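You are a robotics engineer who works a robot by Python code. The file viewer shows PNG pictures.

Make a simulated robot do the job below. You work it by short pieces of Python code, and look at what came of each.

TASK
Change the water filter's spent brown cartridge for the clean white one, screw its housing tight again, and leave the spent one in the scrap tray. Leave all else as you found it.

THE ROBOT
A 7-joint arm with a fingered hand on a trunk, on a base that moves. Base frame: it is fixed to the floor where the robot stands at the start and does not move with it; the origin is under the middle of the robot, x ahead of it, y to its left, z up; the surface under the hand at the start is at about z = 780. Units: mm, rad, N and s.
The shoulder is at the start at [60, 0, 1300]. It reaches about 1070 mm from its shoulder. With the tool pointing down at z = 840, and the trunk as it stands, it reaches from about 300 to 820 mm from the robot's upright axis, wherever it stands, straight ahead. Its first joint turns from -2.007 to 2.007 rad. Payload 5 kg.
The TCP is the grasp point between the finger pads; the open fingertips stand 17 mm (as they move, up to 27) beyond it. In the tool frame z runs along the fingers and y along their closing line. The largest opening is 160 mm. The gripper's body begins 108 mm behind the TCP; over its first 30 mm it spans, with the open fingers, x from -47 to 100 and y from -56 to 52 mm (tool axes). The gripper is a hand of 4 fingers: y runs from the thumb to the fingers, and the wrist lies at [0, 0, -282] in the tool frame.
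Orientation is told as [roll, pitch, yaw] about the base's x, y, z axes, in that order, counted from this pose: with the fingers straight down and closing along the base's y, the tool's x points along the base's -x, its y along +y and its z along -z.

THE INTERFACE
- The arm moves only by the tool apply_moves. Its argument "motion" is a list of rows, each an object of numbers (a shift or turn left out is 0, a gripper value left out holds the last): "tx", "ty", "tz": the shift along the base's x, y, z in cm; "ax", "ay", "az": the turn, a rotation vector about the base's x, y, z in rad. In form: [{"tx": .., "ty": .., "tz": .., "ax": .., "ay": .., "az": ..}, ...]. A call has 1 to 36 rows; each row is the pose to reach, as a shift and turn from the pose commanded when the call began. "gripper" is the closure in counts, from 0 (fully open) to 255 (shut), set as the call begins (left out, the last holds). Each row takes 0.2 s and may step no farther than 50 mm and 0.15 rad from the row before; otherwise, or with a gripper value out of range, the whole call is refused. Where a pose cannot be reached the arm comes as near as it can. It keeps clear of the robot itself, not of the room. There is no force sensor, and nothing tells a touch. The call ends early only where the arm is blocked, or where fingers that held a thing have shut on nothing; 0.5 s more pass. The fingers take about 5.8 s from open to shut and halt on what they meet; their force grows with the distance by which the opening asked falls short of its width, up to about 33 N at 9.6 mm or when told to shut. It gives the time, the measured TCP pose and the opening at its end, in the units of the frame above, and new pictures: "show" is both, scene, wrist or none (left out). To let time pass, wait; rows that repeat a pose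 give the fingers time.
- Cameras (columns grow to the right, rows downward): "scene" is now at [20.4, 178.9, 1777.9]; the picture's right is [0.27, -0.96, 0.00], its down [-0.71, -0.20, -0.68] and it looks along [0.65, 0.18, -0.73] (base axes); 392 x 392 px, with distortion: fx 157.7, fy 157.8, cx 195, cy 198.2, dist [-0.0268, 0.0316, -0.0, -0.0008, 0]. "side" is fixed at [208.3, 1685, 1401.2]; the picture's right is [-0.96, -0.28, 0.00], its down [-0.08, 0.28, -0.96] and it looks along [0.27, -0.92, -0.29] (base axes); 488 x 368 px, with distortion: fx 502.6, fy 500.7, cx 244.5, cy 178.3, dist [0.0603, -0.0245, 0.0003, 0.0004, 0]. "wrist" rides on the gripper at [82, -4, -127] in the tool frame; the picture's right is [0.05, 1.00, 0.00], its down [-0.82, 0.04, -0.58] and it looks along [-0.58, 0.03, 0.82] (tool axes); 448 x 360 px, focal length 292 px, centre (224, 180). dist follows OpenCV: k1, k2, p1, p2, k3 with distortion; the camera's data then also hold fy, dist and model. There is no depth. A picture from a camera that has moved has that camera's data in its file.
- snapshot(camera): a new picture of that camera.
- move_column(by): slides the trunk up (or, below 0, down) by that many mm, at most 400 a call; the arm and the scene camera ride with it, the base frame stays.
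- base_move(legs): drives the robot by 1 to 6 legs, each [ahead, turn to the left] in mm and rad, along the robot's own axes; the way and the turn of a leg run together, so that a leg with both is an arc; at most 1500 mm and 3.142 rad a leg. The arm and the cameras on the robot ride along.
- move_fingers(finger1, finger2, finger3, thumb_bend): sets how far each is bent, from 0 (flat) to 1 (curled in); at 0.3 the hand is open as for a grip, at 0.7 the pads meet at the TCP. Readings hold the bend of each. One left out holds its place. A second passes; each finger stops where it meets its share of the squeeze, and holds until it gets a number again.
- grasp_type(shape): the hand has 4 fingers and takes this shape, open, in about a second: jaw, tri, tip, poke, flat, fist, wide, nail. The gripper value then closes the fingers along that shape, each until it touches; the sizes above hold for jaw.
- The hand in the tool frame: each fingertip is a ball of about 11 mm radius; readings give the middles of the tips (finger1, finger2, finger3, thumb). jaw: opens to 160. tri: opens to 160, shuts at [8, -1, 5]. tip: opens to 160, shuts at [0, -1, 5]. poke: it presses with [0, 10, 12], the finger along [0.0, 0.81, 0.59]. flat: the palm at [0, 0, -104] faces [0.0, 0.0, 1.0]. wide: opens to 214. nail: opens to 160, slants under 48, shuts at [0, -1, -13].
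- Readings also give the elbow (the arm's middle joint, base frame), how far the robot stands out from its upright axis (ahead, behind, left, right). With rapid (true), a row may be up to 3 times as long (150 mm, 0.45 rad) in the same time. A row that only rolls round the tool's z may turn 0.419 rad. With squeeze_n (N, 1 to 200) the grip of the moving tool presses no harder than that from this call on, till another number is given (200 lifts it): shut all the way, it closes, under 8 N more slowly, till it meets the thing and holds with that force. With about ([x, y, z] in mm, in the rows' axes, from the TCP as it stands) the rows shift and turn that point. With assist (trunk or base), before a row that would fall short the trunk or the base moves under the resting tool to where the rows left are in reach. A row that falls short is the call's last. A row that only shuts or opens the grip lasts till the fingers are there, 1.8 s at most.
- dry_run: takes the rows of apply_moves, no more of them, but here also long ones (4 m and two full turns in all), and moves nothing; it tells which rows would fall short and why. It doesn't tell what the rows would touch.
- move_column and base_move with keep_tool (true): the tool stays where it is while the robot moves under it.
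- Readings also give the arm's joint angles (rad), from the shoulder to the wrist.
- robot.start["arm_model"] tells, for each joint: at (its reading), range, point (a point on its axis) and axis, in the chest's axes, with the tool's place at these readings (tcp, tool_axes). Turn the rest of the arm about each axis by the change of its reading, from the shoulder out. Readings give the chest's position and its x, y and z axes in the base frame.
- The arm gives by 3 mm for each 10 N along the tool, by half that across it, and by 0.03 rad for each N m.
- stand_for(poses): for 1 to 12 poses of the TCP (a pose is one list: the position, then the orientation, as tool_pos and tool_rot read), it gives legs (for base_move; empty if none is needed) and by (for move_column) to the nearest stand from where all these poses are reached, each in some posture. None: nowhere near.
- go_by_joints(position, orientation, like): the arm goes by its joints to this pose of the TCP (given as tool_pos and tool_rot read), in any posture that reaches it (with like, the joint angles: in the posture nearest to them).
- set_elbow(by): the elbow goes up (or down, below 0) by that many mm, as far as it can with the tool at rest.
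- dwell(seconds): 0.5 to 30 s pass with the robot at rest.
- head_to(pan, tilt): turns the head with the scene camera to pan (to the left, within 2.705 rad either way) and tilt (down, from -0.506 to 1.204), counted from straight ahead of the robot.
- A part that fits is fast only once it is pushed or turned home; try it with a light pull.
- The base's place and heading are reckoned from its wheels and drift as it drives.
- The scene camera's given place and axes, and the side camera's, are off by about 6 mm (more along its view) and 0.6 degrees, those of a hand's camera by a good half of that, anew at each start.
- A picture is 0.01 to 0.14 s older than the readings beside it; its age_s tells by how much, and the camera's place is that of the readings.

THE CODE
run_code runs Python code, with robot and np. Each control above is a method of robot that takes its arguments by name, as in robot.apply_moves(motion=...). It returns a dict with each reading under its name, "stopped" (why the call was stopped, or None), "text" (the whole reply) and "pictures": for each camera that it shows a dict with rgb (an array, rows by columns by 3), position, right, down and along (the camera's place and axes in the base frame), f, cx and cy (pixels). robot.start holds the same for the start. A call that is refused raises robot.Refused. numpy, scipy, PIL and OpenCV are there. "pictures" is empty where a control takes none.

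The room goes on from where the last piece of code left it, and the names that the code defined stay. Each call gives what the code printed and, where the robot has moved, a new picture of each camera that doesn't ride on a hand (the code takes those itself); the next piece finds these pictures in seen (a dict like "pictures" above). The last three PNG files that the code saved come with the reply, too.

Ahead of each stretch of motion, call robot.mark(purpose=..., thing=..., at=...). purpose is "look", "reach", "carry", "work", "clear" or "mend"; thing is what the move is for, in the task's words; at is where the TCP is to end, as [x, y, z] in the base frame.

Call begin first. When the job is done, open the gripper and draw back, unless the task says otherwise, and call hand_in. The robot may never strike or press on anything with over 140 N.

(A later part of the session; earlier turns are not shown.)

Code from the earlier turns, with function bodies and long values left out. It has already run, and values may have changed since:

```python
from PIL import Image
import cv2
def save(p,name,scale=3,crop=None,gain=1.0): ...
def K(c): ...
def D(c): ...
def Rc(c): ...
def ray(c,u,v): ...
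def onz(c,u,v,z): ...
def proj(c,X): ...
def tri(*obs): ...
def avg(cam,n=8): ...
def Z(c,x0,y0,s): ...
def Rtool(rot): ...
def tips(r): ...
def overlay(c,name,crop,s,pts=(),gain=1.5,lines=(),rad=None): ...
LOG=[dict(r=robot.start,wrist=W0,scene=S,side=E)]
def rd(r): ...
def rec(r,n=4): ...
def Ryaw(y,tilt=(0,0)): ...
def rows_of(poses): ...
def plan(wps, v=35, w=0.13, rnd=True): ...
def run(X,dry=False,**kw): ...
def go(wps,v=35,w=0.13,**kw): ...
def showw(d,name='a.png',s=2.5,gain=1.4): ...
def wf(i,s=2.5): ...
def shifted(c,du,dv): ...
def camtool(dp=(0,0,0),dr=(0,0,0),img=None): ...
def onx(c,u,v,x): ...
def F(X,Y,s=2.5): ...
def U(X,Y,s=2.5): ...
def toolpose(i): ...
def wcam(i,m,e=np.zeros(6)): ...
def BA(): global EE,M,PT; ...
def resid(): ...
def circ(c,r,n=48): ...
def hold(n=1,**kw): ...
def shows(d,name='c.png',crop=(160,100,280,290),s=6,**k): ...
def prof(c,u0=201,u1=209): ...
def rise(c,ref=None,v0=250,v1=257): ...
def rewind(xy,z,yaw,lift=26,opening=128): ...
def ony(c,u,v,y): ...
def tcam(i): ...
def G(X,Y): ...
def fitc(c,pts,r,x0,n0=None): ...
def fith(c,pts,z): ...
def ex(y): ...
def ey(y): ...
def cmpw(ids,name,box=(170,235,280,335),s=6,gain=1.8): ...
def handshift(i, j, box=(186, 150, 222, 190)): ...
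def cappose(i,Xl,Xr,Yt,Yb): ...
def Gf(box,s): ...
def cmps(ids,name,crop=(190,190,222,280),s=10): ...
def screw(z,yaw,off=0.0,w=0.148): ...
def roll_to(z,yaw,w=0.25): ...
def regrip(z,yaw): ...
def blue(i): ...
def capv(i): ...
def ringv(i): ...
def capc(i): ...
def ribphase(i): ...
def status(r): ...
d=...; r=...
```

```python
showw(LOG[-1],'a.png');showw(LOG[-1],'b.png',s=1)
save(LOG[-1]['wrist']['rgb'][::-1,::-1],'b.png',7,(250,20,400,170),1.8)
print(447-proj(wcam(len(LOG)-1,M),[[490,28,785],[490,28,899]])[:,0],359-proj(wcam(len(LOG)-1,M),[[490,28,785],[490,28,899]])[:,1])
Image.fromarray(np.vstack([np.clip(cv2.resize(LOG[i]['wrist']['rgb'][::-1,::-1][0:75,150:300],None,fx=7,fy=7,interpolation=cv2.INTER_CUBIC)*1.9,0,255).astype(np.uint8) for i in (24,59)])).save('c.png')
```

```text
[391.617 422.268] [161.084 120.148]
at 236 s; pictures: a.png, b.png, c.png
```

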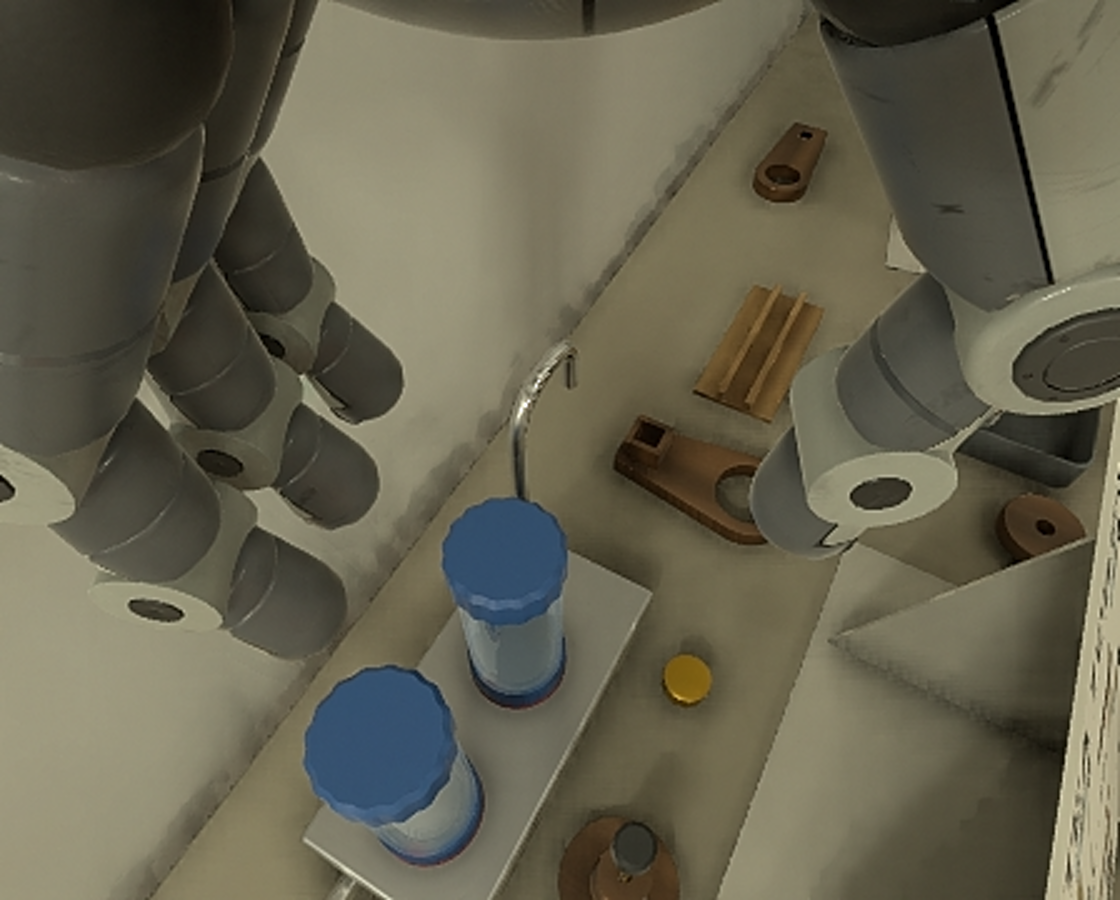

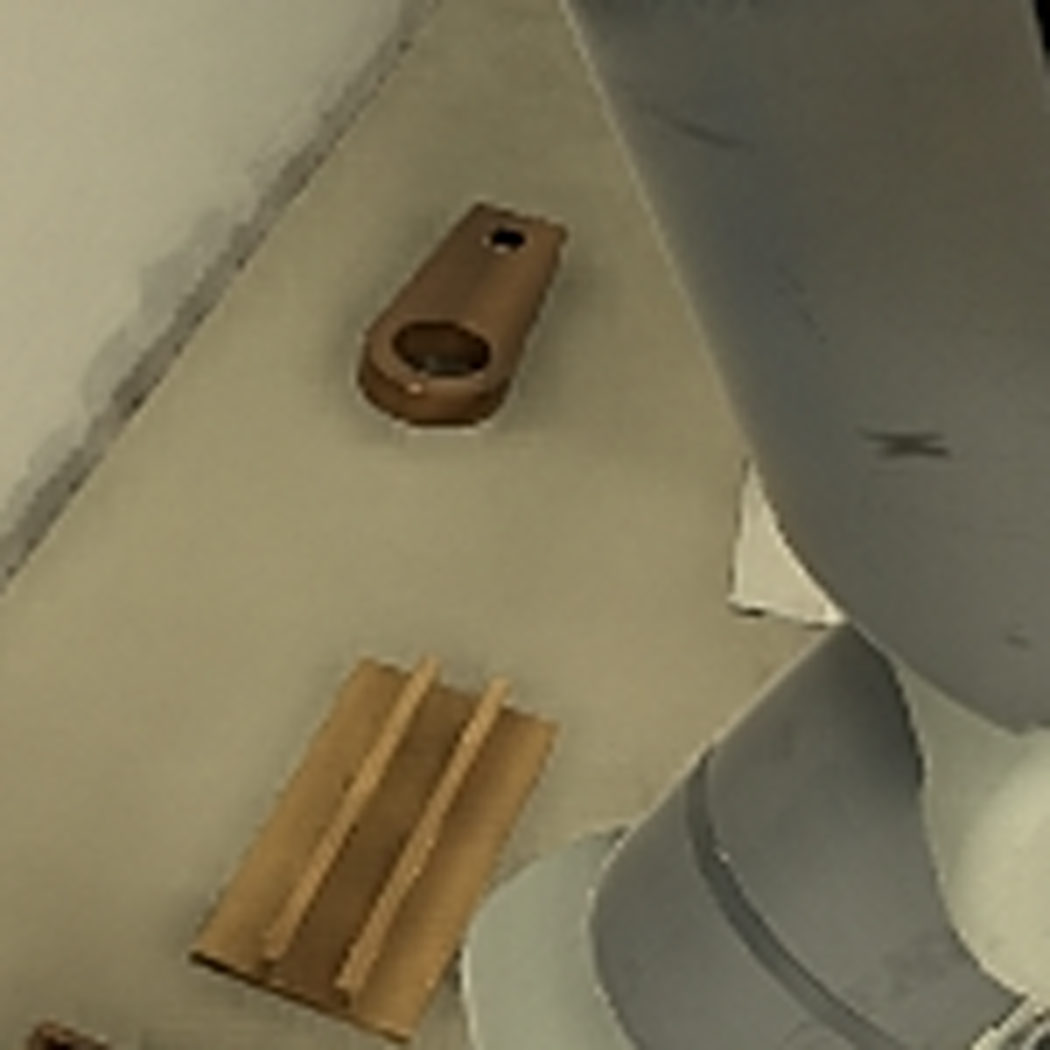

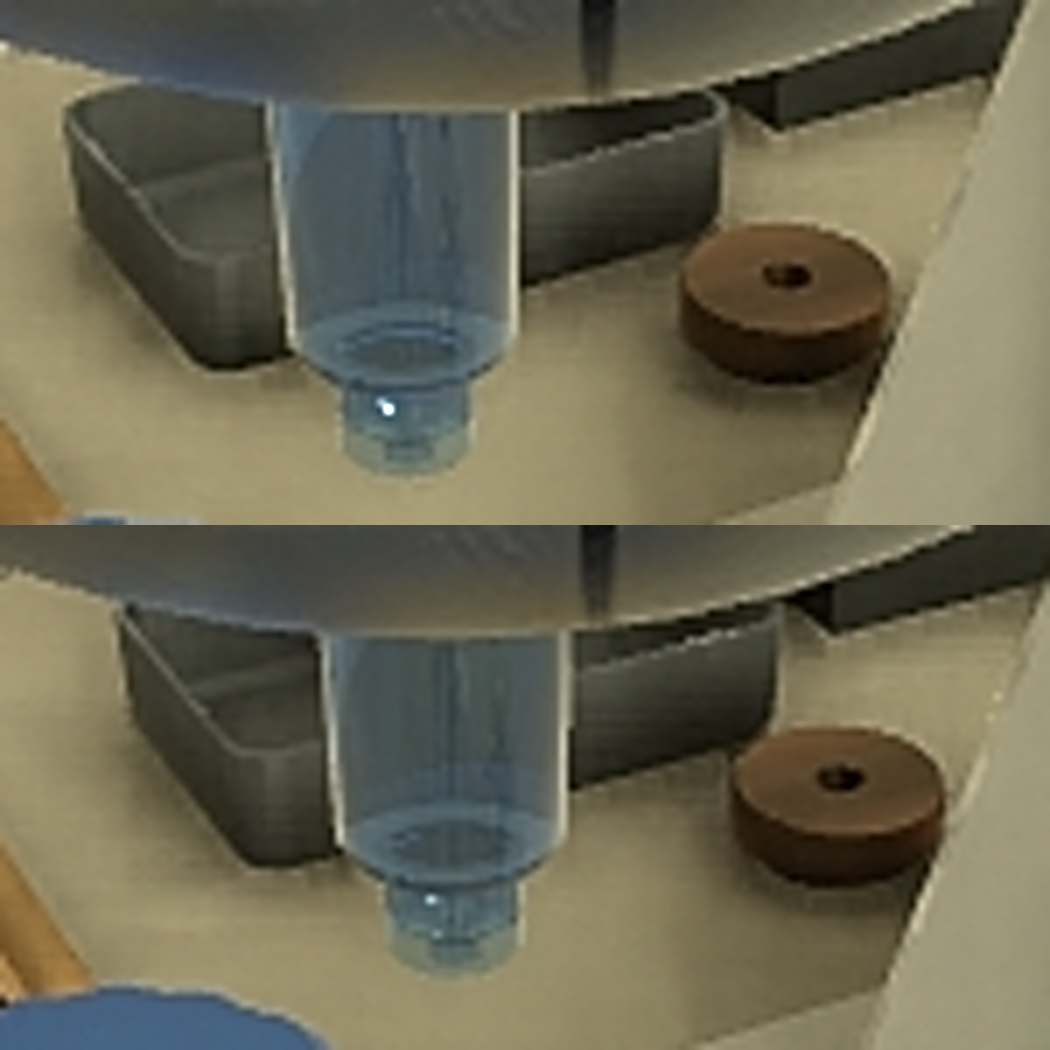

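Request:
hand_in()

```text
Handed in.
```

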